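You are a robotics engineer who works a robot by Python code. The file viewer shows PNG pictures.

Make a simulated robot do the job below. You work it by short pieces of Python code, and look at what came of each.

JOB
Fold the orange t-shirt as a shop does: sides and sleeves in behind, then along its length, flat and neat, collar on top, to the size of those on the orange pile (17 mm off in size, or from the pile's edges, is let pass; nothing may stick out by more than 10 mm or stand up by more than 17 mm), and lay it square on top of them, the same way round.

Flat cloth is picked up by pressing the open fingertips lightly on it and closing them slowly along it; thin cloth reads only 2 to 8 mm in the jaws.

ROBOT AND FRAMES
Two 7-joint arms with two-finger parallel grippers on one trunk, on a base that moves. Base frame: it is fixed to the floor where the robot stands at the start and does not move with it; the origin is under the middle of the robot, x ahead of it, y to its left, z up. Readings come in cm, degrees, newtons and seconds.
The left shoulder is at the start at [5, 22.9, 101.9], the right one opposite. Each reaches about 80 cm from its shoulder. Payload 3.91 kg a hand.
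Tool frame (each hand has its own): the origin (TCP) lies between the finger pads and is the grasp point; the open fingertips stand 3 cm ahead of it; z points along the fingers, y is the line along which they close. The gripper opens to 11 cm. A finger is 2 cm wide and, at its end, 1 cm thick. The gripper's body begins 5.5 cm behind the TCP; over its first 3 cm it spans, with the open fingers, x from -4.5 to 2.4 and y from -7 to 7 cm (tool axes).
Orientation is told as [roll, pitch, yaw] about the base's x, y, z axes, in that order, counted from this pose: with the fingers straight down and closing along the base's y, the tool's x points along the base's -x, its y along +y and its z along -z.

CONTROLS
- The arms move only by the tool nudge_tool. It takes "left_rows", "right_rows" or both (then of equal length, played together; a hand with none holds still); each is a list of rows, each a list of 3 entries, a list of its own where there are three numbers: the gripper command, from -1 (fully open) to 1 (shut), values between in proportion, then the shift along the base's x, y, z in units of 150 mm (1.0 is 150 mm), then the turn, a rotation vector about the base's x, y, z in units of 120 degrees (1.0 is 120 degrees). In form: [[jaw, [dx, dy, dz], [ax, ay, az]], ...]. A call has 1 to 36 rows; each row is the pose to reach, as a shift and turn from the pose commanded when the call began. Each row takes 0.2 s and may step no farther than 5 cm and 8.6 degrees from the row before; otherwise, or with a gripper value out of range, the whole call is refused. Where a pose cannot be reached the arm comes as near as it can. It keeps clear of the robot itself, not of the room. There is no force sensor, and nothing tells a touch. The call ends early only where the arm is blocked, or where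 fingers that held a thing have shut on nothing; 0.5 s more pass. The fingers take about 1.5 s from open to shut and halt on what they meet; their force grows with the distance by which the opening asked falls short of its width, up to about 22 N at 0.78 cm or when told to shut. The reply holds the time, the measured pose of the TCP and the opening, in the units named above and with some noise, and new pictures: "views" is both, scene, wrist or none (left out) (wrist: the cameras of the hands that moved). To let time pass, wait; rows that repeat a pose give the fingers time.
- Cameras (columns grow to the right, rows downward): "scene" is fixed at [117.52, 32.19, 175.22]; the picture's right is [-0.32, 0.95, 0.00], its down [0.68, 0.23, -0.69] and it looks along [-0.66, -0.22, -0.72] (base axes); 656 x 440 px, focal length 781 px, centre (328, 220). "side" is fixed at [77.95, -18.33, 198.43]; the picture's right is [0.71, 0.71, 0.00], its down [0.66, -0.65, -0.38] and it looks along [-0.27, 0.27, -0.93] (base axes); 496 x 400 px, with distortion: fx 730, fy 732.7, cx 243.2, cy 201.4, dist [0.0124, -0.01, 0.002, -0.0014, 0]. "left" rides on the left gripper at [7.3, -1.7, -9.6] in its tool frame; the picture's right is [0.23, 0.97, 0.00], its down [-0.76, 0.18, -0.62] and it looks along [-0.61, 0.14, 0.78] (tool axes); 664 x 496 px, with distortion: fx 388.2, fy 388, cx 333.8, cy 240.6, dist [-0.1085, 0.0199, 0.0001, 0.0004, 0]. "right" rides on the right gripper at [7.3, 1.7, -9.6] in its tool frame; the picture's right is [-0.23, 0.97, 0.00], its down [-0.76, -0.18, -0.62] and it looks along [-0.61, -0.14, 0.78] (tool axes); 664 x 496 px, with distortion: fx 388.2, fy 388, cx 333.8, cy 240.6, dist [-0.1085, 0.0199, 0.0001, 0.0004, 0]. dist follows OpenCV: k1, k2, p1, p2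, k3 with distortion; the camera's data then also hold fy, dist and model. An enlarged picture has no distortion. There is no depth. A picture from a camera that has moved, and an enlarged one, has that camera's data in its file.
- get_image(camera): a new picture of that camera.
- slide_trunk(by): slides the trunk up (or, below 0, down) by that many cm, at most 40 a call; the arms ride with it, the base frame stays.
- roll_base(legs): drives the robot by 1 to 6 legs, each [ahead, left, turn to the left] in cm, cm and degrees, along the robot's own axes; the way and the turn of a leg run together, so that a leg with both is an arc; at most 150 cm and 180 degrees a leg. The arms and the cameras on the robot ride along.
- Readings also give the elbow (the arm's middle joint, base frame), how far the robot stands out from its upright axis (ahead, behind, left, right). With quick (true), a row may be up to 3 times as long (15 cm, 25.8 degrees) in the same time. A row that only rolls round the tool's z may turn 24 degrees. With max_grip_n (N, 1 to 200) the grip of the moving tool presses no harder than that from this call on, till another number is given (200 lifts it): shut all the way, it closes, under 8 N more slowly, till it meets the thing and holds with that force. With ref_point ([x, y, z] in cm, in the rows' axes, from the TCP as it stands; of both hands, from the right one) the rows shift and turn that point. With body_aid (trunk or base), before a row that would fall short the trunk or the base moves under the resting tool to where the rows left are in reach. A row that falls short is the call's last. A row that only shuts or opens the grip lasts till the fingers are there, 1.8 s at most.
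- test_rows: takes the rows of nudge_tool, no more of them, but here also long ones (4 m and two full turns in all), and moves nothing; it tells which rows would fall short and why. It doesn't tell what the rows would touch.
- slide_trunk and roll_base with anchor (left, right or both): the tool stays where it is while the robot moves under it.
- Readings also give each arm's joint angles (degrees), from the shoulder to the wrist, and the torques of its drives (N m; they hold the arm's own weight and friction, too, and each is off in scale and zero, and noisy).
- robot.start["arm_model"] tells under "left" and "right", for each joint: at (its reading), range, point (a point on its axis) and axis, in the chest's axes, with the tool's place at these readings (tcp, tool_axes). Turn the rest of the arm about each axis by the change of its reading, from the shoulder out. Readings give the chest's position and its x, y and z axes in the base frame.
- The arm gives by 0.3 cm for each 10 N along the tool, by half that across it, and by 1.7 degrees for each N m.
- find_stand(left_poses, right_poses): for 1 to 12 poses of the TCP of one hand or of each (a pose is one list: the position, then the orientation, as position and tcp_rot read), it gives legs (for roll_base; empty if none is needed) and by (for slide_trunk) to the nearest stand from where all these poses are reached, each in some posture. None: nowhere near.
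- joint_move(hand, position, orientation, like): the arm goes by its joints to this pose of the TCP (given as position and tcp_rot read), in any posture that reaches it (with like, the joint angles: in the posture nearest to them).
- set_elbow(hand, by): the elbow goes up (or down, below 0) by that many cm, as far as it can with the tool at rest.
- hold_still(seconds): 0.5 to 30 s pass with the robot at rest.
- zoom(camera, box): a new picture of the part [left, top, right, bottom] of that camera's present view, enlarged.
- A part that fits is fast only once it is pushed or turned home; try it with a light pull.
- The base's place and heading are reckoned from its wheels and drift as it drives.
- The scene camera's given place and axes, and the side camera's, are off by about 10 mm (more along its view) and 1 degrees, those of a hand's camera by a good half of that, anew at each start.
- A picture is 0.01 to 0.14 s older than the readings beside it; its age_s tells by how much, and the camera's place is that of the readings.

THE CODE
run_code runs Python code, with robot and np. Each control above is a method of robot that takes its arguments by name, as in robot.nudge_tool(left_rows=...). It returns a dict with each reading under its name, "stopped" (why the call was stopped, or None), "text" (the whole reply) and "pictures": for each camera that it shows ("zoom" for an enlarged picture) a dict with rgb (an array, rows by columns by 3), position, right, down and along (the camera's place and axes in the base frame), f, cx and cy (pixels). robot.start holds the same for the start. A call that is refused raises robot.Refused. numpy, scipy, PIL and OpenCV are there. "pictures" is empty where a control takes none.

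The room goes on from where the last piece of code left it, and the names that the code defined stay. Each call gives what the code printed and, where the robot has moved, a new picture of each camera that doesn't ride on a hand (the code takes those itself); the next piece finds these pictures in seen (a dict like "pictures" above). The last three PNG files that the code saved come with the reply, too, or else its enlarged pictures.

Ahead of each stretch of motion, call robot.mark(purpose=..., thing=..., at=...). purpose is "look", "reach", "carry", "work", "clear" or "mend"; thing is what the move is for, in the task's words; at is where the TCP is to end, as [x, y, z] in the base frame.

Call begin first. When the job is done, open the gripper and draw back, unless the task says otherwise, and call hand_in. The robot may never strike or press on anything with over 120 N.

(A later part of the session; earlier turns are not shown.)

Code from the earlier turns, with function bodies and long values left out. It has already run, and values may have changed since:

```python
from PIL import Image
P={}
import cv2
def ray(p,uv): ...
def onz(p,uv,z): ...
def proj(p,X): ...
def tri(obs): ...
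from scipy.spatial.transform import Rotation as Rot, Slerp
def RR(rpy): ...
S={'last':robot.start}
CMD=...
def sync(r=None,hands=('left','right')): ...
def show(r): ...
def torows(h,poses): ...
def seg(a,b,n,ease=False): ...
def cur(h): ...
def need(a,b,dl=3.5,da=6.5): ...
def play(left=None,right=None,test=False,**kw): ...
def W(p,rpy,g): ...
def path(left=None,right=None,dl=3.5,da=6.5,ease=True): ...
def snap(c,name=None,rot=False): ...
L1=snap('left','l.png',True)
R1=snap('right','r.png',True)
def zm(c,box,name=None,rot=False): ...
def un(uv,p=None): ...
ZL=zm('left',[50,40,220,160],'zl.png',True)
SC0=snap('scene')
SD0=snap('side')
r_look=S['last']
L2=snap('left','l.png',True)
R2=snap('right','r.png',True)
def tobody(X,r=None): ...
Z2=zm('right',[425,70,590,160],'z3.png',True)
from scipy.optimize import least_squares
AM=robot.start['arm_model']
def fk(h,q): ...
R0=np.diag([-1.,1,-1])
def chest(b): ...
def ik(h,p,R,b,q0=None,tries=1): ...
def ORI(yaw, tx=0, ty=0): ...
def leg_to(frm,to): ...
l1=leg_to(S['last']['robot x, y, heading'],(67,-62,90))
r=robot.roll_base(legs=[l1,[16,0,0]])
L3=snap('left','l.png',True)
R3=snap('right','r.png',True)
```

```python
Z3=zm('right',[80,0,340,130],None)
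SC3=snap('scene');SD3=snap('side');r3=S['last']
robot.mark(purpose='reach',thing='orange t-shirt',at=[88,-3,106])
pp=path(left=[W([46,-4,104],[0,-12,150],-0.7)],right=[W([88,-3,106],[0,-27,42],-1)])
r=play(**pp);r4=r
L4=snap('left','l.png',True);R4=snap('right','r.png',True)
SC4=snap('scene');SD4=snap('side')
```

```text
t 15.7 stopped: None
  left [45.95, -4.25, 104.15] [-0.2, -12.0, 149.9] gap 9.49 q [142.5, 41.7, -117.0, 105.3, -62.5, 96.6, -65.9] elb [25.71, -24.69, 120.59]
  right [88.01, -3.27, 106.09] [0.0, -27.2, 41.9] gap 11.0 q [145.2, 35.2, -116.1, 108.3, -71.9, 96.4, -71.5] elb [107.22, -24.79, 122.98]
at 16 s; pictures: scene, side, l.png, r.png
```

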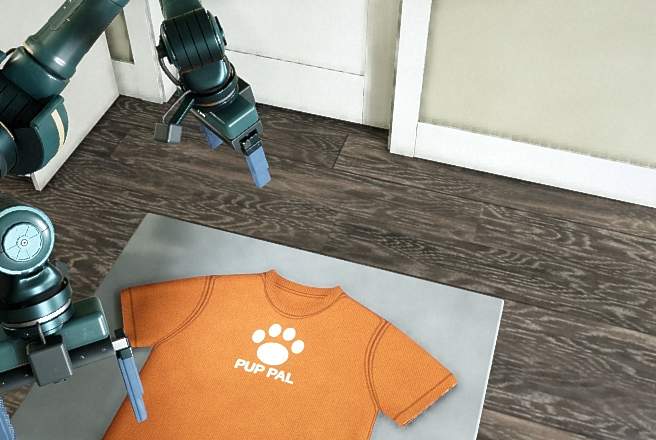

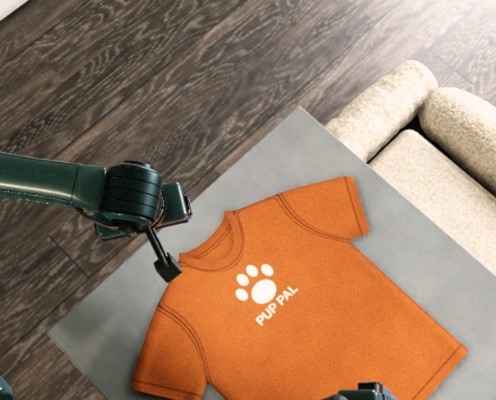

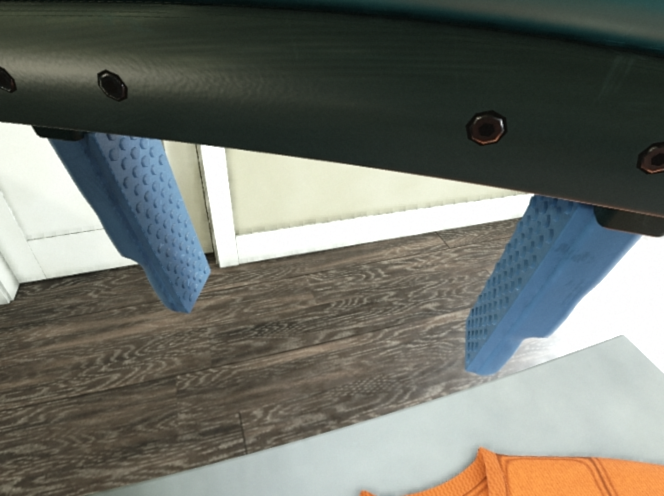

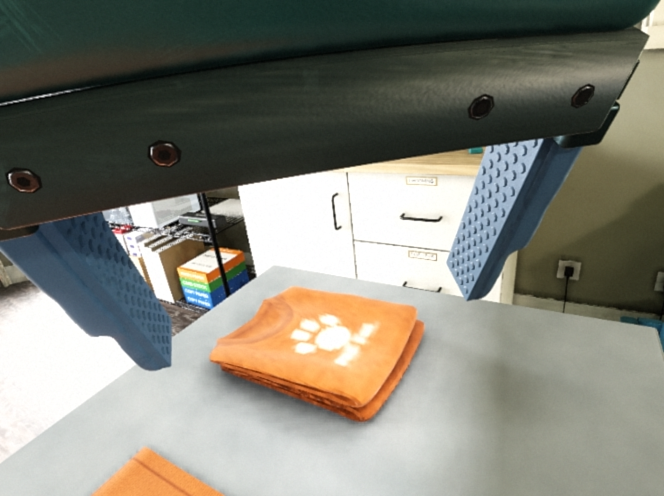

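```python
Z4=zm('right',[220,55,470,225],'z1.png',True)
Image.fromarray(Z4['rgb']).rotate(180).resize((1328,Z4['rgb'].shape[0]*2),Image.LANCZOS).save('z1.png')
Image.fromarray(Z3['rgb']).rotate(180).resize((1328,Z3['rgb'].shape[0]*2),Image.LANCZOS).save('z2.png')
print(Z4['rgb'].shape,Z3['rgb'].shape,Z2['rgb'].shape)
```

```text
(498, 664, 3) (498, 664, 3) (498, 664, 3)
at 16 s; pictures: z1.png, z2.png
```

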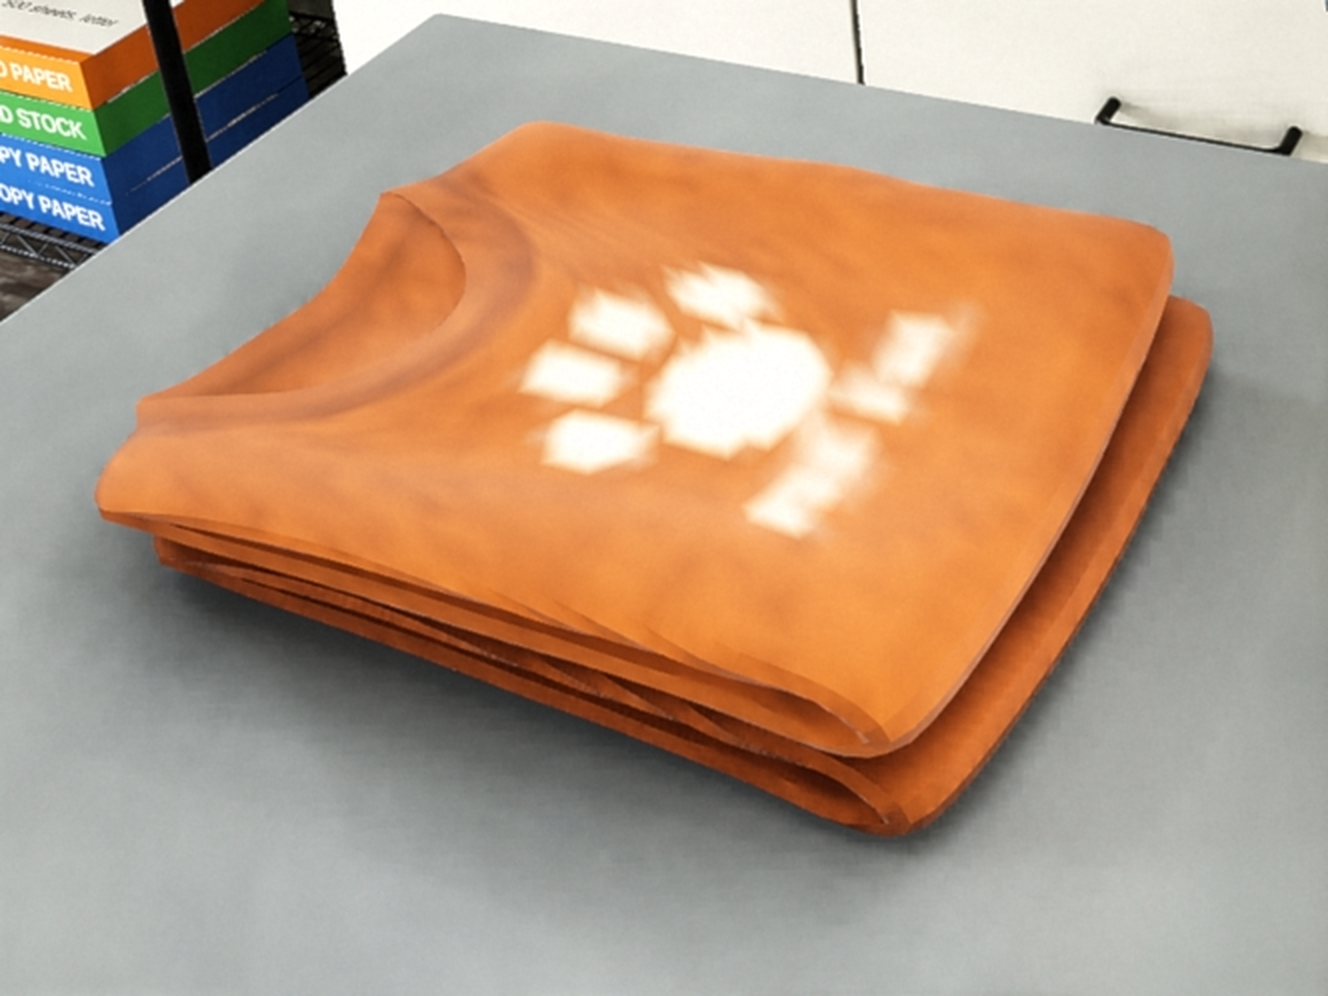

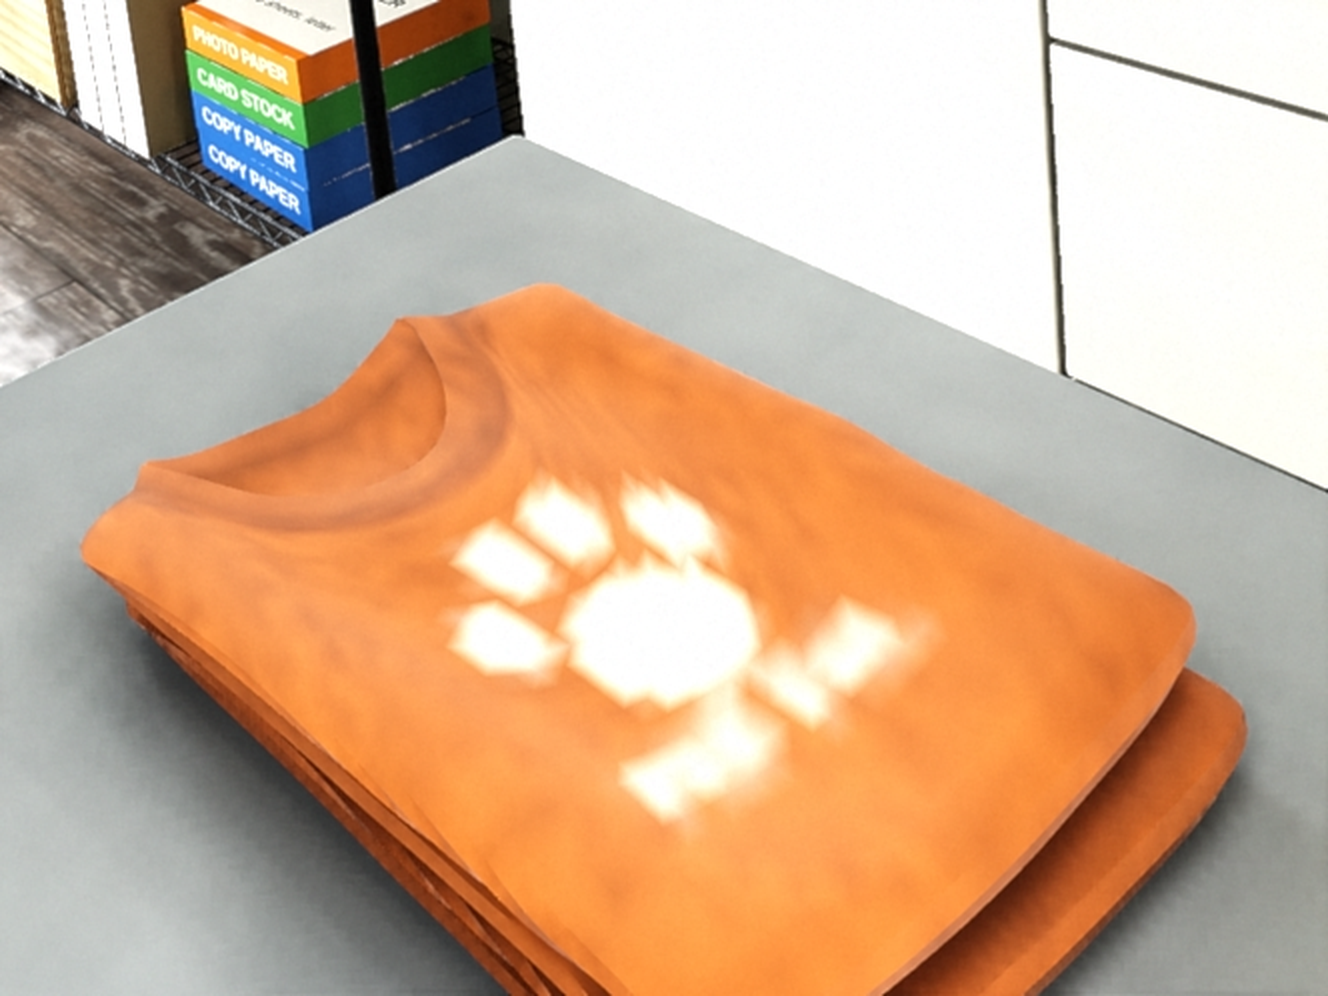

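```python
from PIL import ImageDraw
IM=dict(scene=SC0,side=SD0,L0=P['left'],R0=P['right'],L1=L1,R1=R1,L2=L2,R2=R2,L3=L3,R3=R3,L4=L4,R4=R4)
OBS={
'scene':dict(A=(504,299),B=(147,213),CL=(340,286),CR=(273,269),SL1=(457,382),SL2=(403,426),SR1=(120,291),SR2=(126,348),PL=(379,411),PR=(153,347)),
'side':dict(A=(300,106),B=(48,333),CL=(225,211),CR=(180,253),SL1=(353,177),SL2=(369,233),SR1=(132,388),PL=(349,239),PR=(208,382),HL=(468,352)),
'L0':dict(A=(484,108),CL=(210,110),CR=(90,88),SL1=(390,243),SL2=(326,292),PL=(298,279)),
'R0':dict(B=(260,110),CL=(577,90),CR=(483,108),SR1=(330,221),SR2=(381,264),PR=(405,251)),
'L1':dict(C=un((438,346)),HL=un((459,437))),
'R1':dict(D=un((192,355)),HR=un((150,460))),
'L2':dict(A=un((273,398)),C=un((640,385)),HL=un((571,428)),SL1=un((376,407)),SL2=un((438,421)),PL=un((443,440))),
'R2':dict(D=un((353,350)),HL=un((52,445)),HR=un((205,466))),
'L3':dict(A=un((408,450))),
'R3':dict(C=un((435,363))),
'L4':dict(A=un((622,335)),CL=un((479,448)),CR=un((361,491))),
'R4':dict(C=un((273,266)),D=un((655,327)),HL=un((146,447))),
}
def montage(items,name,hw=10,k=8,cols=8):
    s=(2*hw+1)*k;rows=(len(items)+cols-1)//cols
    M=Image.new('RGB',(cols*(s+2),rows*(s+2)))
    for i,(lab,p,uv) in enumerate(items):
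        u,v=int(round(uv[0])),int(round(uv[1]))
        c=Image.fromarray(p['rgb']).crop((u-hw,v-hw,u+hw+1,v+hw+1)).resize((s,s),Image.BICUBIC)
        d=ImageDraw.Draw(c);x=(uv[0]-u+hw+.5)*k;y=(uv[1]-v+hw+.5)*k
        d.line([x-5,y,x+5,y],fill=(0,0,255));d.line([x,y-5,x,y+5],fill=(0,0,255));d.text((2,2),lab,fill=(255,255,0))
        M.paste(c,((i%cols)*(s+2),(i//cols)*(s+2)))
    M.save(name)
montage([(f'{c} {n}',IM[c],uv) for c in OBS for n,uv in OBS[c].items()],'m.png')
```

```text
at 16 s; pictures: m.png
```

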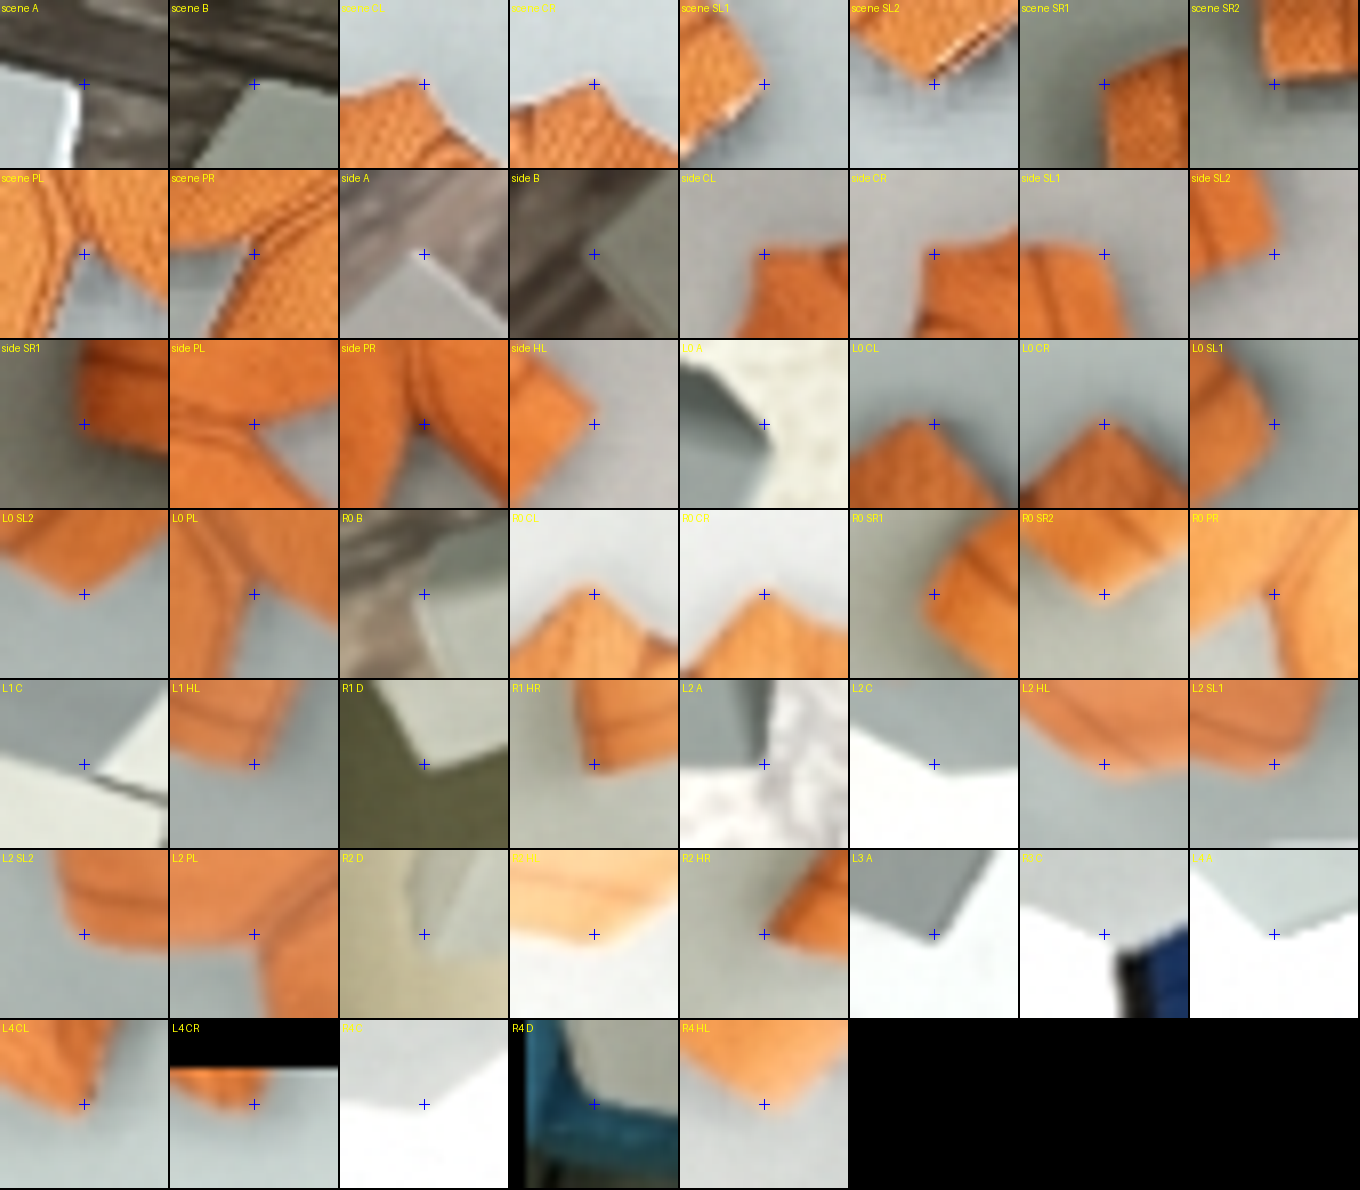

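```python
COR={'scene':dict(A=(-.6,0),B=(-.5,-.6),CL=(-1,-.7),CR=(0,-.7),SL1=(0,-1),SL2=(-1.5,0),SR1=(0,0),SR2=(-1,-.5),PL=(-.2,-1.7),PR=(-.3,-2)),
'side':dict(A=(-.7,-.5),B=(-.7,0),CL=(-1,-.8),CR=(-1.5,-1),SL1=(0,-.5),SL2=(.3,-1.5),SR1=(-.7,1),PL=(.5,1),PR=(-.7,0),HL=(0,-1.8)),
'L0':dict(A=(1,2.5),CL=(-1,-1),CR=(0,-.7),SL1=(0,.7),SL2=(-.6,.7),PL=(-.3,-2)),
'R0':dict(B=(-1.5,0),CL=(-.7,-1.5),CR=(0,-.8),SR1=(-1.5,2),SR2=(0,1.3),PR=(-1.5,0)),
'L1':dict(C=(1,1.5),HL=(.5,1)),'R1':dict(D=(.7,1.2),HR=(-1,1.3)),
'L2':dict(A=(0,.3),C=(1.5,1.3),HL=(1.5,2),SL1=(2.5,1),SL2=(-1,1),PL=(.5,1.5)),
'R2':dict(D=(0,2.2),HL=(0,1.8),HR=(0,.2)),'L3':dict(A=(0,1.5)),'R3':dict(C=(1.8,2)),
'L4':dict(A=(0,1),CL=(0,2),CR=(-.5,1)),'R4':dict(C=(0,1.2),D=(-1,-.3),HL=(1,1.8))}
for c in COR:
    for n,d in COR[c].items(): OBS[c][n]=(OBS[c][n][0]+d[0],OBS[c][n][1]+d[1])
def tool(r,h):
    return np.array(r[h+'_position'],float),RR(r[h+'_tcp_rot']).as_matrix()@R0
def fingerpts(r,h):
    p,R=tool(r,h);g=r[h+'_finger_gap']/2
    return {(sx,sy):p+R@np.array([sx*1.0,sy*g,3.0]) for sx in(-1,1) for sy in(-1,1)}
its=[]
for lab,p,r,hs in [('sc0',P['scene'],robot.start,['left','right']),('sd0',P['side'],robot.start,['left','right']),('sc1',SC0,r_look,['left','right']),('sd1',SD0,r_look,['left','right']),('sc3',SC3,r3,['left','right']),('sd3',SD3,r3,['left']),('sc4',SC4,r4,['left','right']),('L4',L4,r4,['left']),('R4',R4,r4,['right'])]:
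    for h in hs:
        F=fingerpts(r,h)
        for sy in(-1,1):
            uv=proj(p,(F[(1,sy)]+F[(-1,sy)])/2)[0]
            if 0<uv[0]<p['rgb'].shape[1] and 0<uv[1]<p['rgb'].shape[0]: its.append((f'{lab} {h} {sy}',p,uv,r,h,sy))
montage([i[:3] for i in its if i[0][0]=='s'],'m.png',hw=20,k=5,cols=6)
montage([i[:3] for i in its if i[0][0]!='s'],'m2.png',hw=50,k=3,cols=4)
for i in its:
    if i[0][0]!='s': print(i[0],i[2].round(1),[proj(i[1],fingerpts(i[3],i[4])[(sx,i[5])])[0].round(1) for sx in (-1,1)])
```

```text
L4 left -1 [205.9 162.3] [array([205. , 185.7]), array([207. , 136.9])]
L4 left 1 [451.4 211.4] [array([441.5, 231.2]), array([461.9, 190.2])]
R4 right -1 [198.5 212.7] [array([208.8, 232. ]), array([187.5, 191.9])]
R4 right 1 [480.3 155.9] [array([480.5, 179.5]), array([479.9, 130.3])]
at 16 s; pictures: m.png, m2.png
```

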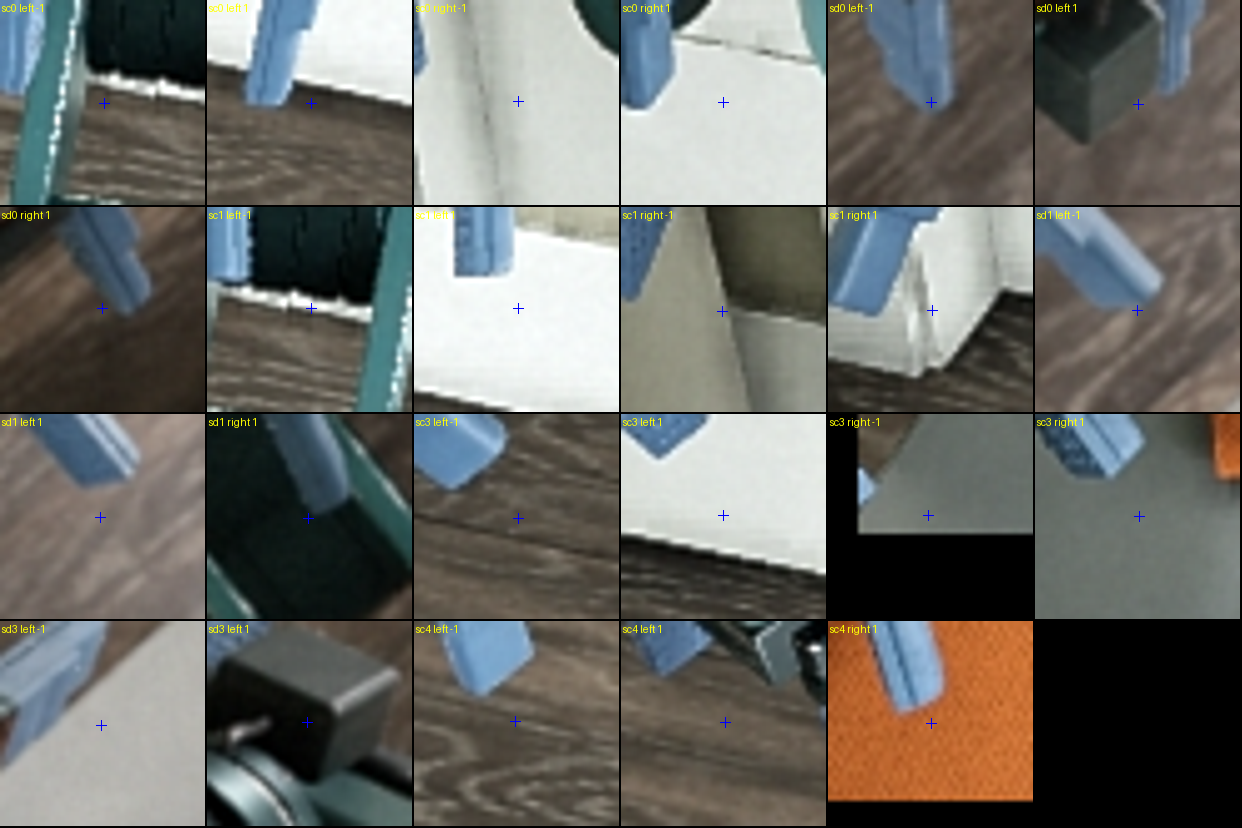

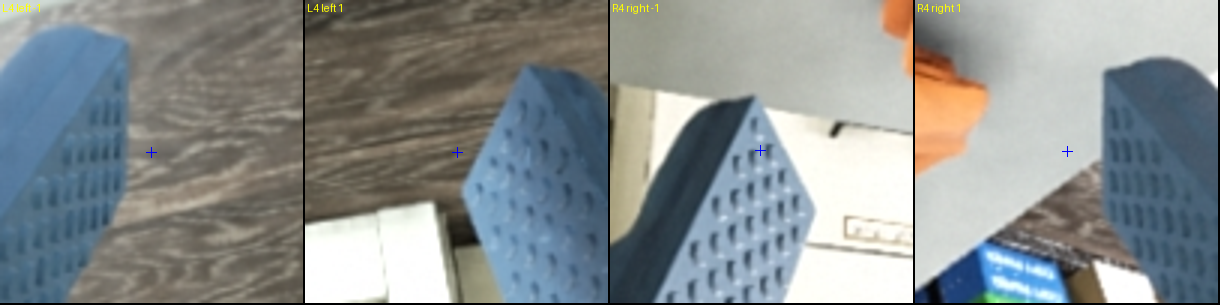

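```python
def un2(uv): return (663-(uv[0]-0.5)/2,497-(uv[1]-0.5)/2)
def unz(uv): return (663-uv[0],497-uv[1])
IM.update(Z4=Z4,Z3=Z3,ZL=ZL,Z2=Z2)
OBS['Z4']=dict(pc1=un2((138,400)),pc2=un2((386,192)),pad=un2((738,388)),C=un2((436,13)))
OBS['Z3']=dict(pc1=un2((143,463)),pc2=un2((399,319)),pad=un2((660,632)),C=un2((515,136)))
OBS['ZL']=dict(pc1=unz((72,181)),pc2=unz((96,118)),pad=unz((362,232)))
OBS['Z2']=dict(pad=unz((378,221)))
META=dict(scene=('scene',0),side=('side',0),L0=('left',0),R0=('right',0),L1=('left',0),R1=('right',0),ZL=('left',0),L2=('left',1),R2=('right',1),Z2=('right',1),L3=('left',2),R3=('right',2),L4=('left',2),R4=('right',2),Z3=('right',2),Z4=('right',2))
D={'sc0 left 1':(-12.2,-.4),'sc1 left 1':(-10,-6.6),'sc3 right 1':(-9.4,-8),'sc4 right 1':(-5.8,-2.6),'sc3 left 1':(-15.6,-13.6),'sc4 left -1':(-9.6,-7),'sc4 left 1':(-14.8,-11.4),'sd0 left -1':(2.4,-.4),'sd0 left 1':(5.4,-2.8),'sd0 right 1':(2.6,-1.2),'sd1 left 1':(1,-6.8),'sd1 right 1':(1.4,-2.6)}
FING=[]  # cam, picture, stage of the robot, point, uv, sigma
for lab,p,uv,r,h,sy in its:
    if lab in D:
        F=fingerpts(r,h);FING.append(('scene' if lab[1]=='c' else 'side',p,0 if lab[2] in '01' else 2,(F[(1,sy)]+F[(-1,sy)])/2,uv+np.array(D[lab]),3.0))
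for h,p,dd in (('left',L4,{(1,-1):(198.6,125.6),(-1,-1):(197.9,175),(1,1):(475.4,182.4),(-1,1):(453.4,224.4)}),('right',R4,{(1,-1):(196.8,194.7),(-1,-1):(217.2,233),(1,1):(492.6,129.2),(-1,1):(492.6,177.9)})):
    F=fingerpts(r4,h)
    for k,uv in dd.items(): FING.append((h,p,2,F[k],np.array(uv),2.0))
def corr(p,c):
    A=np.stack([p['right'],p['down'],p['along']],1).astype(float)
    q=dict(p);q['position']=np.array(p['position'])+A@c[:3]
    B=A@cv2.Rodrigues(np.radians(c[3:6]))[0]
    q['right'],q['down'],q['along']=B.T
    return q
PIV=np.array([67.,0,0])
def st(s):
    R=Rot.from_euler('z',s[2],degrees=True).as_matrix();return R,np.array([s[0],s[1],0])+PIV-R@PIV
def stp(p,s):
    R,t=st(s);q=dict(p);q['position']=R@p['position']+t
    for k in('right','down','along'):q[k]=R@p[k]
    return q
CAMS=['scene','side','left','right']
def solve(cur_stage=2,nst=3):
    names=sorted({n for c in OBS for n in OBS[c]})
    X0={}
    for n in names:
        c=[c for c in OBS if n in OBS[c]][0];X0[n]=onz(IM[c],OBS[c][n],84 if n[0]=='p' else 80)
    x0=np.r_[np.zeros(24),np.zeros(3*nst),80,np.concatenate([X0[n] for n in names])]
    def unpack(x):
        return {c:x[6*i:6*i+6] for i,c in enumerate(CAMS)},x[24:24+3*nst].reshape(nst,3),x[24+3*nst],dict(zip(names,x[25+3*nst:].reshape(-1,3)))
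    def f(x,verbose=False):
        C,ST,zt,X=unpack(x);res=[]
        for c in OBS:
            cam,s=META[c];p=stp(corr(IM[c],C[cam]),ST[s])
            for n,uv in OBS[c].items():
                e=proj(p,X[n])[0]-np.array(uv)
                sg=1.0 if cam in('scene','side') else 1.5*IM[c]['f']/388
                res+=list(e/sg)
                if verbose and np.linalg.norm(e/sg)>1.5: print(c,n,e.round(1))
        for cam,p,s,pt,uv,sg in FING:
            R,t=st(ST[s]);pp_=stp(corr(p,C[cam]),ST[0 if cam in('scene','side') else s])
            e=proj(pp_,R@pt+t)[0]-uv;res+=list(e/sg)
            if verbose and np.linalg.norm(e/sg)>1.2: print('finger',cam,s,e.round(1))
        for c in CAMS: res+=list(C[c]/(np.array([1,1,1.5,1,1,1]) if c in('scene','side') else np.array([.5,.5,.6,.6,.6,.6])))
        for s in range(nst): res+=list(ST[s]/(0.001 if s==cur_stage else 2.0))
        for n in names:
            if n in 'ABCD': res.append((X[n][2]-zt)/0.05)
            elif n[0]!='p': res.append((X[n][2]-zt-0.4)/0.15)
        return np.array(res)
    s=least_squares(f,x0,loss='soft_l1',f_scale=1.5);f(s.x,True)
    cov=np.linalg.inv(s.jac.T@s.jac);print('zt sd',np.sqrt(cov[24+3*nst,24+3*nst]).round(2))
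    return unpack(s.x)
CC,ST,ZT,XX=solve()
for c in CC:print(c,CC[c].round(2))
print(ST.round(2),ZT)
for n in XX:print(n,XX[n].round(2))
```

```text
L2 SL2 [ 0.2 -2.3]
R2 HL [ 2.8 -0.2]
L3 A [ 2.3 -0.1]
finger scene 0 [-1.4 -4. ]
finger side 0 [-4.8 -1. ]
finger scene 0 [-3.2  1.7]
finger scene 2 [8.1 1.1]
finger scene 2 [ 2.9 -3.7]
finger scene 2 [7.1 0.4]
finger scene 2 [-2.1 -3.7]
finger left 2 [1.5 2.5]
finger left 2 [-0.7 -2.8]
zt sd 0.23
scene [ 0.62 -0.71  2.94 -0.5   0.9   0.71]
side [-0.62 -0.11  0.51 -0.29  0.24  0.2 ]
left [ 0.06  0.09  0.98 -0.49 -0.8   0.48]
right [-0.38  0.14  0.18  0.76 -0.23  0.56]
[[ 2.19 -0.72  0.57]
 [ 1.15  0.71  0.45]
 [-0.    0.   -0.  ]] 79.8255163322853
A [39.84 34.89 79.81]
B [ 40.11 -24.46  79.82]
C [128.36  34.7   79.82]
CL [45.16 10.71 80.17]
CR [4.523e+01 3.000e-02 8.019e+01]
D [128.63 -24.    79.83]
HL [89.98 21.85 80.35]
HR [ 90.02 -11.05  80.27]
PL [63.84 22.05 80.15]
PR [ 63.97 -11.32  80.24]
SL1 [56.29 31.2  80.18]
SL2 [65.35 25.66 80.34]
SR1 [ 56.55 -20.51  80.24]
SR2 [ 65.58 -14.82  80.3 ]
pad [109.26  10.78  83.56]
pc1 [103.91  24.38  83.2 ]
pc2 [113.73  24.67  83.12]
at 16 s; pictures: none, as the robot has not moved
```

```python
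def fix(p,cam,stage=None):
    q=corr(p,CC[cam])
    if cam in('scene','side'): return stp(q,ST[0])
    return q if stage is None else stp(q,ST[stage])
def topview(p,x0,x1,y0,y1,z,k=20,grid=2,name=None):
    # picture right = +x, up = +y (as the robot sees it)
    xs=x0+(np.arange(int((x1-x0)*k))+.5)/k;ys=y1-(np.arange(int((y1-y0)*k))+.5)/k
    Xg,Yg=np.meshgrid(xs,ys);Pts=np.stack([Xg.ravel(),Yg.ravel(),np.full(Xg.size,z)],1)
    uv=proj(p,Pts).astype(np.float32)
    dz=(Pts-p['position'])@p['along'];rr=np.linalg.norm(Pts-p['position'],axis=1)
    uv[dz<0.55*rr]=-10
    im=cv2.remap(np.ascontiguousarray(p['rgb']),uv[:,0].reshape(Xg.shape),uv[:,1].reshape(Xg.shape),cv2.INTER_CUBIC)
    I=Image.fromarray(im);d=ImageDraw.Draw(I,'RGBA')
    if grid:
        for x in np.arange(np.ceil(x0/grid)*grid,x1,grid):
            d.line([(x-x0)*k,0,(x-x0)*k,I.height],fill=(0,0,255,110 if x%10==0 else 45));d.text(((x-x0)*k+2,2),f'{x:g}',fill=(255,255,0))
        for y in np.arange(np.ceil(y0/grid)*grid,y1,grid):
            d.line([0,(y1-y)*k,I.width,(y1-y)*k],fill=(0,0,255,110 if y%10==0 else 45));d.text((2,(y1-y)*k+1),f'{y:g}',fill=(255,255,0))
    if name:I.save(name)
    return I
def hcat(ims,name):
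    M=Image.new('RGB',(sum(i.width for i in ims),max(i.height for i in ims)));x=0
    for i in ims:M.paste(i,(x,0));x+=i.width
    M.save(name)
hcat([topview(fix(Z4,'right'),96,122,-2,28,83.0,25),topview(fix(Z3,'right'),96,122,-2,28,83.0,25)],'t1.png')
hcat([topview(fix(SD0,'side'),38,94,-26,36,80.2,12),topview(fix(SC0,'scene'),38,94,-26,36,80.2,12)],'t2.png')
Zf4,Zf3,ZfL,Zf2=fix(Z4,'right'),fix(Z3,'right'),fix(ZL,'left',0),fix(Z2,'right',1)
print('near-fold corner top',tri([(Zf4,un2((885,742))),(Zf2,unz((393,313))),(ZfL,unz((553,362)))]))
print('far-fold corner top',tri([(Zf4,un2((1170,245))),(Zf3,un2((1194,625))),(Zf2,unz((580,146)))]))
print('near-collar corner top',tri([(Zf4,un2((98,497))),(Zf3,un2((82,548))),(Zf2,unz((77,309)))]))
print('far-collar corner top',tri([(Zf4,un2((535,124))),(Zf3,un2((545,286)))]))
print('near-fold corner low',tri([(Zf4,un2((903,826))),(Zf2,unz((411,352))),(ZfL,unz((545,405)))]))
print('far-fold corner low',tri([(Zf4,un2((1212,322))),(Zf3,un2((1246,725))),(Zf2,unz((603,177)))]))
```

```text
near-fold corner top (array([101.31,   3.34,  83.57]), [0.15, 0.31, 0.2])
far-fold corner top (array([118.58,   4.02,  82.95]), [0.1, 0.11, 0.2])
near-collar corner top (array([100.76,  22.46,  83.37]), [0.01, 0.02, 0.02])
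far-collar corner top (array([117.78,  22.41,  83.42]), [0.07, 0.07])
near-fold corner low (array([101.49,   3.17,  81.39]), [0.18, 0.33, 0.24])
far-fold corner low (array([118.73,   3.05,  80.86]), [0.09, 0.14, 0.21])
at 16 s; pictures: t1.png, t2.png
```

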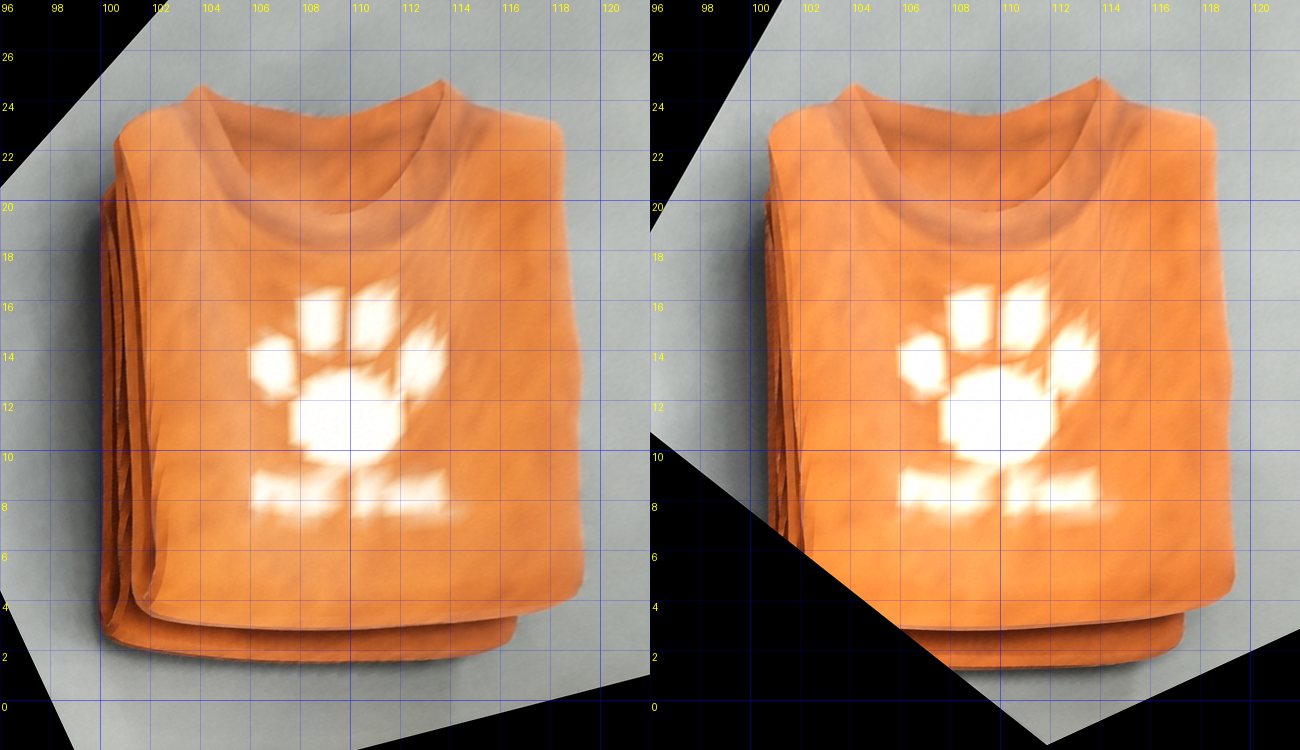

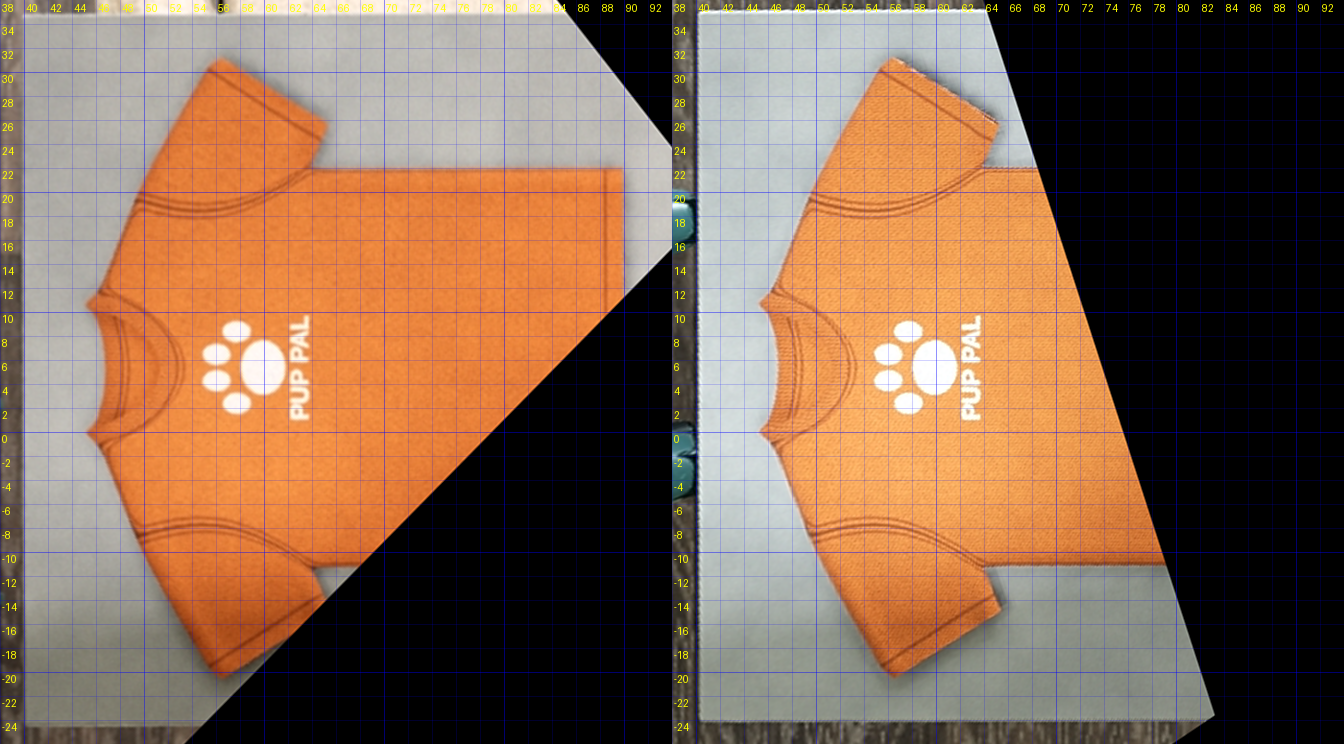

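```python
def G(gap): return float(np.clip(1-gap/5.58,-1,1))
robot.mark(purpose='reach',thing='orange t-shirt, near side fold line',at=[49.6,-3.65,86])
pp=path(left=[W([49.6,-3.65,86],ORI(180),G(4))],right=[W([88.4,-3.65,86],ORI(0),G(4))])
r=play(**pp);r5=r
print(r['left_joint torques'],r['right_joint torques'])
L5=snap('left','l.png',True);R5=snap('right','r.png',True)
hcat([topview(fix(L5,'left'),40,60,-14,8,80.2,25,1),topview(fix(R5,'right'),78,98,-14,8,80.2,25,1)],'t1.png')
```

```text
t 17.8 stopped: None
  left [49.62, -3.92, 86.09] [-0.1, 0.0, -180.0] gap 3.92 q [124.6, 41.1, -126.6, 113.5, -70.4, 69.8, -29.3] elb [25.8, -19.51, 114.79]
  right [88.38, -3.9, 86.03] [0.2, -0.2, 0.0] gap 3.93 q [122.0, 46.1, -123.6, 113.7, -73.5, 73.4, -31.5] elb [112.0, -20.71, 113.12]
[12.23, -1.72, 5.19, -2.61, -0.23, 0.01, 0.24] [11.65, -2.53, 5.86, -0.85, -0.12, -0.03, 0.15]
at 18 s; pictures: scene, side, l.png, r.png, t1.png
```

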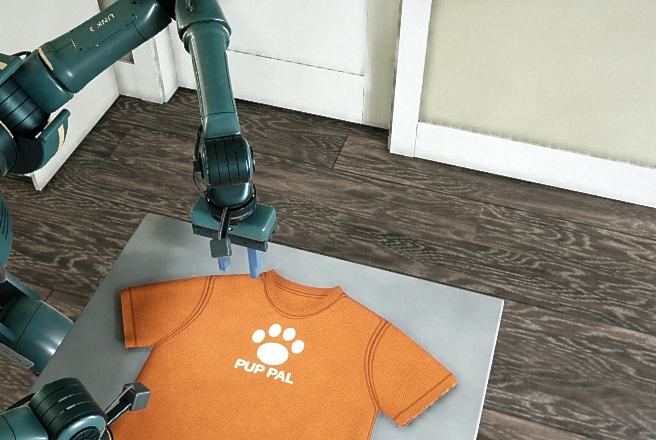

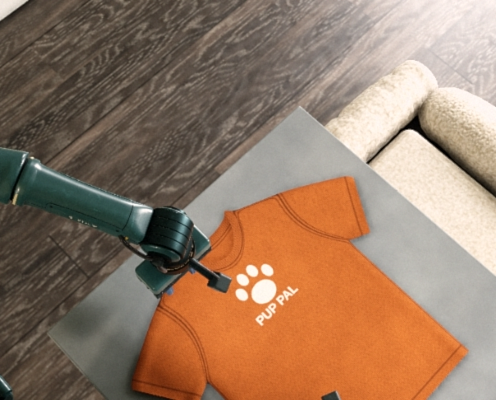

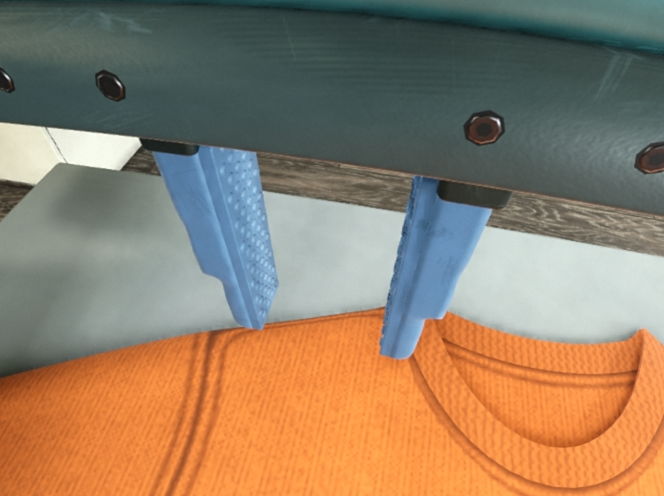

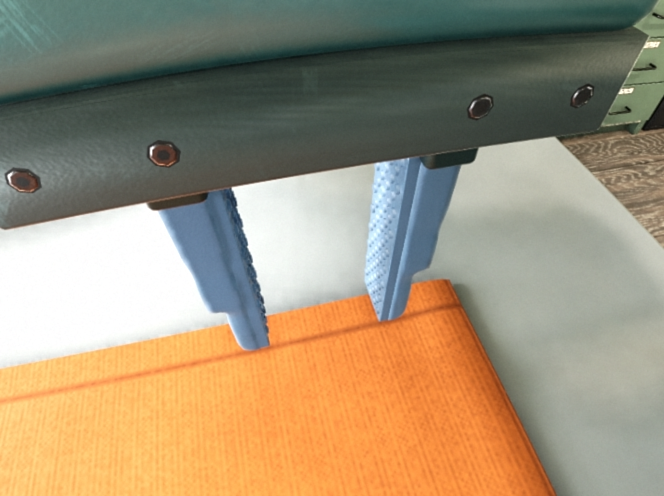

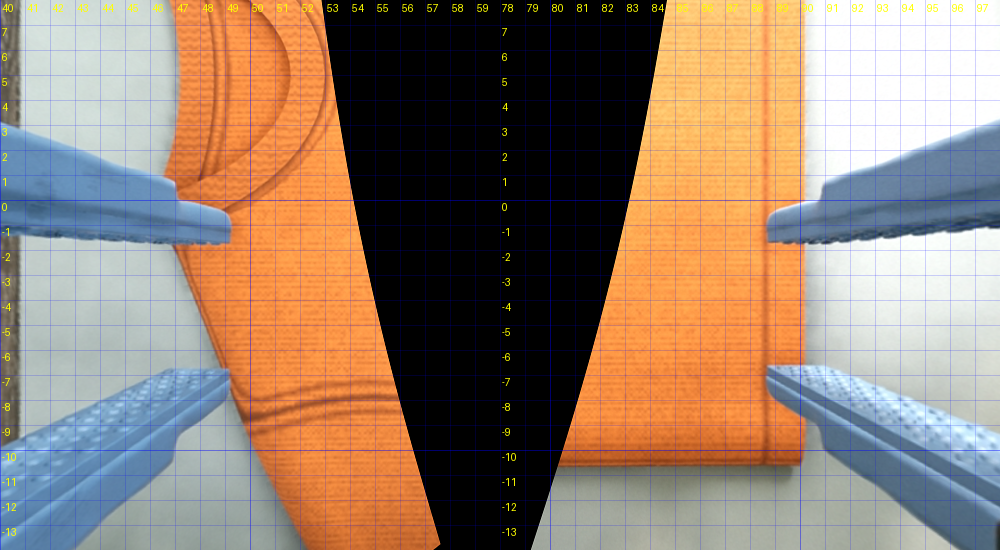

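```python
for h in('left','right'): CMD[h]['p']+=np.array([0,-0.26,0.05])
def jac(h,r):
    q=np.array(r[h+'_joint angles']);C=np.array(r['chest axes']).T
    p0=fk(h,q)[0];J=np.zeros((3,7))
    for i in range(7):
        d=q.copy();d[i]+=0.01;J[:,i]=C@(fk(h,d)[0]-p0)/np.radians(0.01)/100
    return J
def force(h,r,ref):
    J=jac(h,r);dt=np.array(r[h+'_joint torques'])-np.array(ref[h+'_joint torques'])
    return (-np.linalg.lstsq(J.T,dt,rcond=None)[0]).round(1)
pp=path(left=[W([50.0,-3.8,83.5],ORI(180),G(4))],right=[W([88.5,-3.35,83.5],ORI(0),G(4))],dl=1.0)
ra=play(**pp)
print([force(h,ra,r5) for h in('left','right')],ra['left_joint torques'],ra['right_joint torques'])
pp=path(left=[W([50.0,-3.8,83.05],ORI(180),G(4))],right=[W([88.5,-3.35,83.05],ORI(0),G(4))],dl=0.3)
rb=play(**pp)
print([force(h,rb,ra) for h in('left','right')],rb['left_joint torques'],rb['right_joint torques'])
L6=snap('left');R6=snap('right')
def handzoom(name='h.png',box=[200,60,500,285]):
    a=zm('left',box);b=zm('right',[664-box[2],box[1],664-box[0],box[3]])
    hcat([Image.fromarray(a['rgb']).rotate(180),Image.fromarray(b['rgb']).rotate(180)],name)
handzoom()
```

```text
t 18.8 stopped: None
  left [50.01, -3.77, 83.56] [-0.1, 0.0, 179.9] gap 3.92 q [121.3, 40.0, -127.5, 113.3, -73.3, 66.9, -27.9] elb [26.32, -18.49, 113.82]
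  right [88.49, -3.36, 83.55] [0.2, -0.2, 0.1] gap 3.93 q [118.8, 45.5, -124.7, 112.8, -76.3, 70.8, -31.4] elb [111.69, -19.91, 112.0]
[array([ 1.7,  2. , -2.9]), array([-0.4,  0.8,  0.2])] [13.09, -1.13, 5.17, -2.13, -0.2, 0.03, 0.21] [11.49, -2.36, 5.55, -0.54, -0.07, -0.07, 0.16]
t 19.5 stopped: None
  left [49.96, -3.84, 83.15] [-0.2, 0.1, 179.9] gap 3.92 q [120.8, 40.0, -127.8, 113.4, -74.0, 66.3, -27.6] elb [26.29, -18.4, 113.61]
  right [88.51, -3.35, 83.47] [0.3, -0.3, 0.1] gap 3.93 q [118.6, 45.5, -124.7, 112.8, -76.6, 70.7, -31.2] elb [111.69, -19.91, 112.0]
[array([-2.3, -1.4,  2.7]), array([ 0.9, -1. ,  6. ])] [12.36, -2.17, 5.17, -2.38, -0.15, 0.04, 0.19] [9.47, -2.76, 4.17, -0.41, 0.01, -0.19, 0.12]
at 20 s; pictures: scene, side, h.png
```

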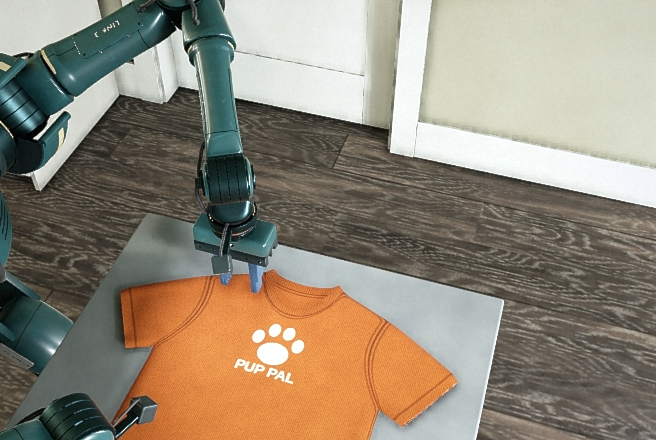

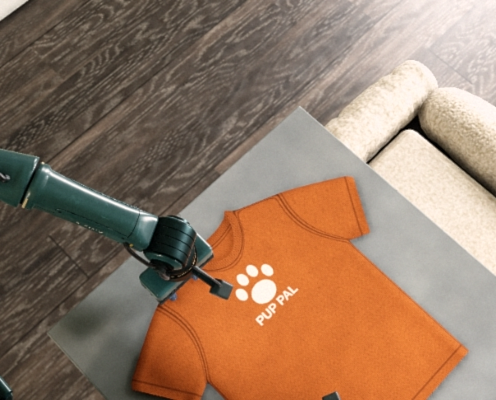

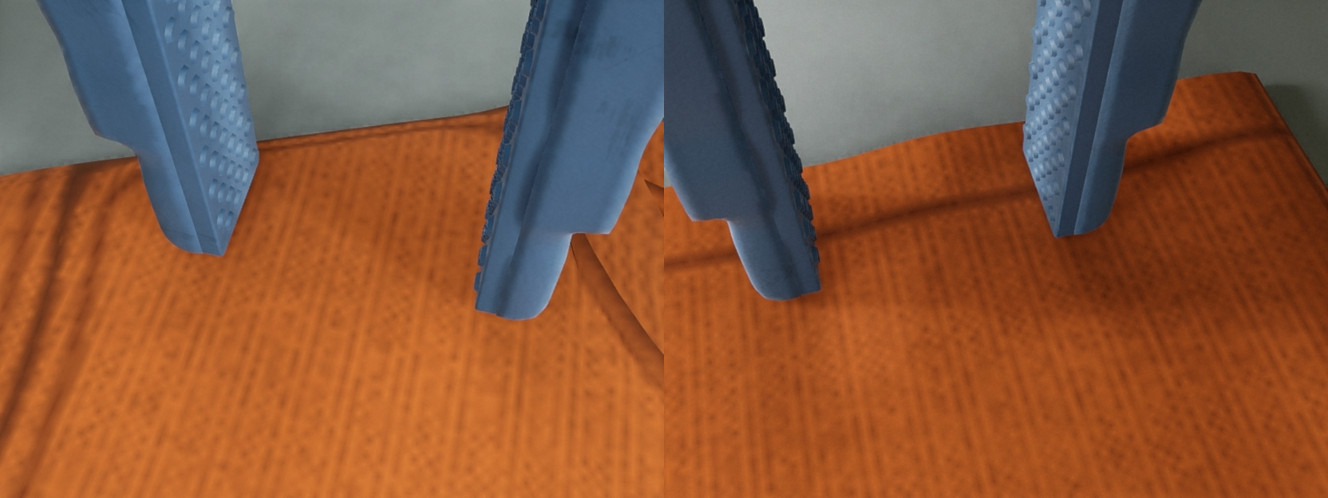

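```python
pp=path(left=[W([50.0,-3.8,82.5],ORI(180),G(4))],dl=0.3)
rc=play(**pp)
print([force(h,rc,ra) for h in('left','right')],rc['left_joint torques'],rc['right_joint torques'])
handzoom()
```

```text
t 20.3 stopped: None
  left [49.99, -3.83, 82.88] [-0.1, 0.1, 179.9] gap 3.92 q [117.2, 41.7, -123.7, 113.3, -76.4, 69.1, -26.8] elb [25.6, -18.2, 112.11]
  right [88.51, -3.36, 83.48] [0.4, -0.2, 0.1] gap 3.93 q [118.6, 45.5, -124.7, 112.8, -76.6, 70.7, -31.3] elb [111.7, -19.9, 111.9]
[array([-1.2, -2. ,  7.1]), array([ 2.2, -1.7,  7.9])] [10.55, -1.32, 4.14, -2.23, -0.49, -0.03, 0.2] [8.84, -3.23, 4.11, -0.35, -0.06, -0.27, 0.14]
at 20 s; pictures: scene, side, h.png
```

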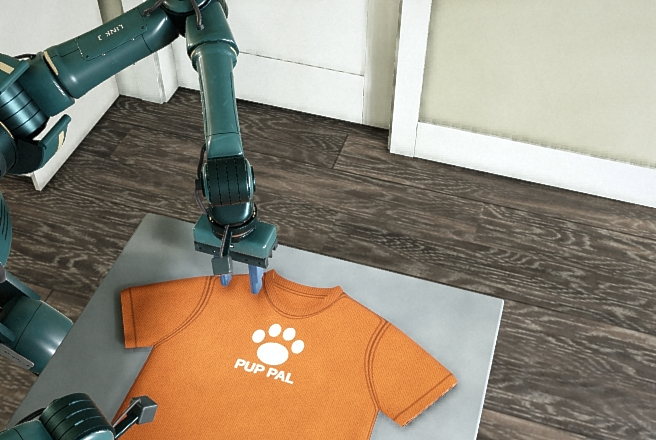

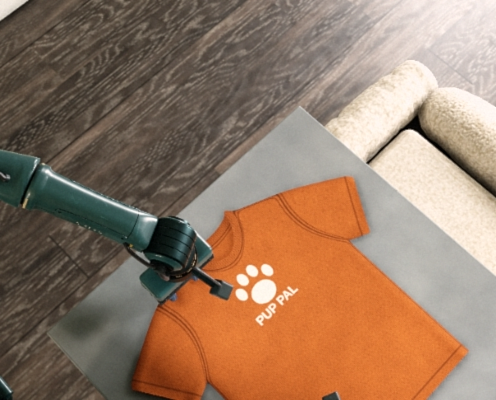

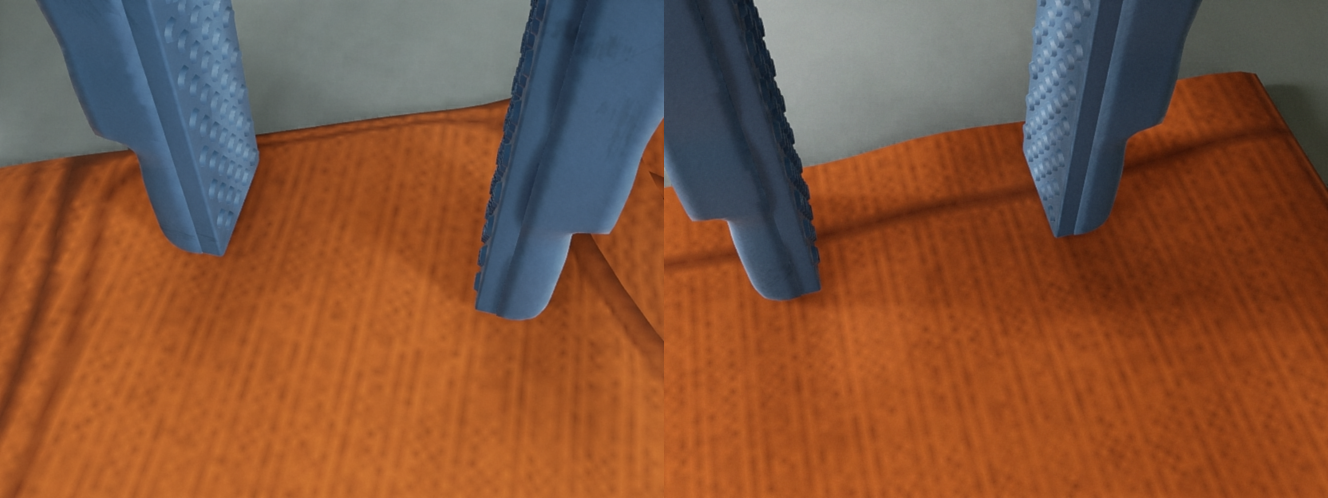

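```python
robot.mark(purpose='work',thing='orange t-shirt: pinch the near fold line',at=[50,-3.8,82.8])
def jaws(gaps,hands=('left','right')):
    return {h:[(CMD[h]['p'].copy(),CMD[h]['R'],G(g)) for g in gaps] for h in hands}
r=play(**jaws([3.5,3.0,2.5,2.0,1.5,1.0,0,0]))
print([force(h,r,ra) for h in('left','right')])
handzoom()
a=zm('scene',[170,220,320,320],'z1.png')
```

```text
t 28.5 stopped: None
  left [50.09, -3.83, 82.89] [-0.4, -0.3, -179.8] gap 0.7 q [117.3, 41.3, -123.6, 113.4, -76.8, 69.2, -26.0] elb [25.81, -18.1, 112.09]
  right [88.47, -3.31, 83.48] [0.3, -0.1, 0.1] gap 0.42 q [118.5, 45.5, -124.5, 112.6, -76.4, 70.8, -31.4] elb [111.72, -19.9, 111.8]
[array([-1.1, -0.2,  6.7]), array([-1. , -0.1,  6.4])]
at 29 s; pictures: scene, side, h.png, z1.png
```

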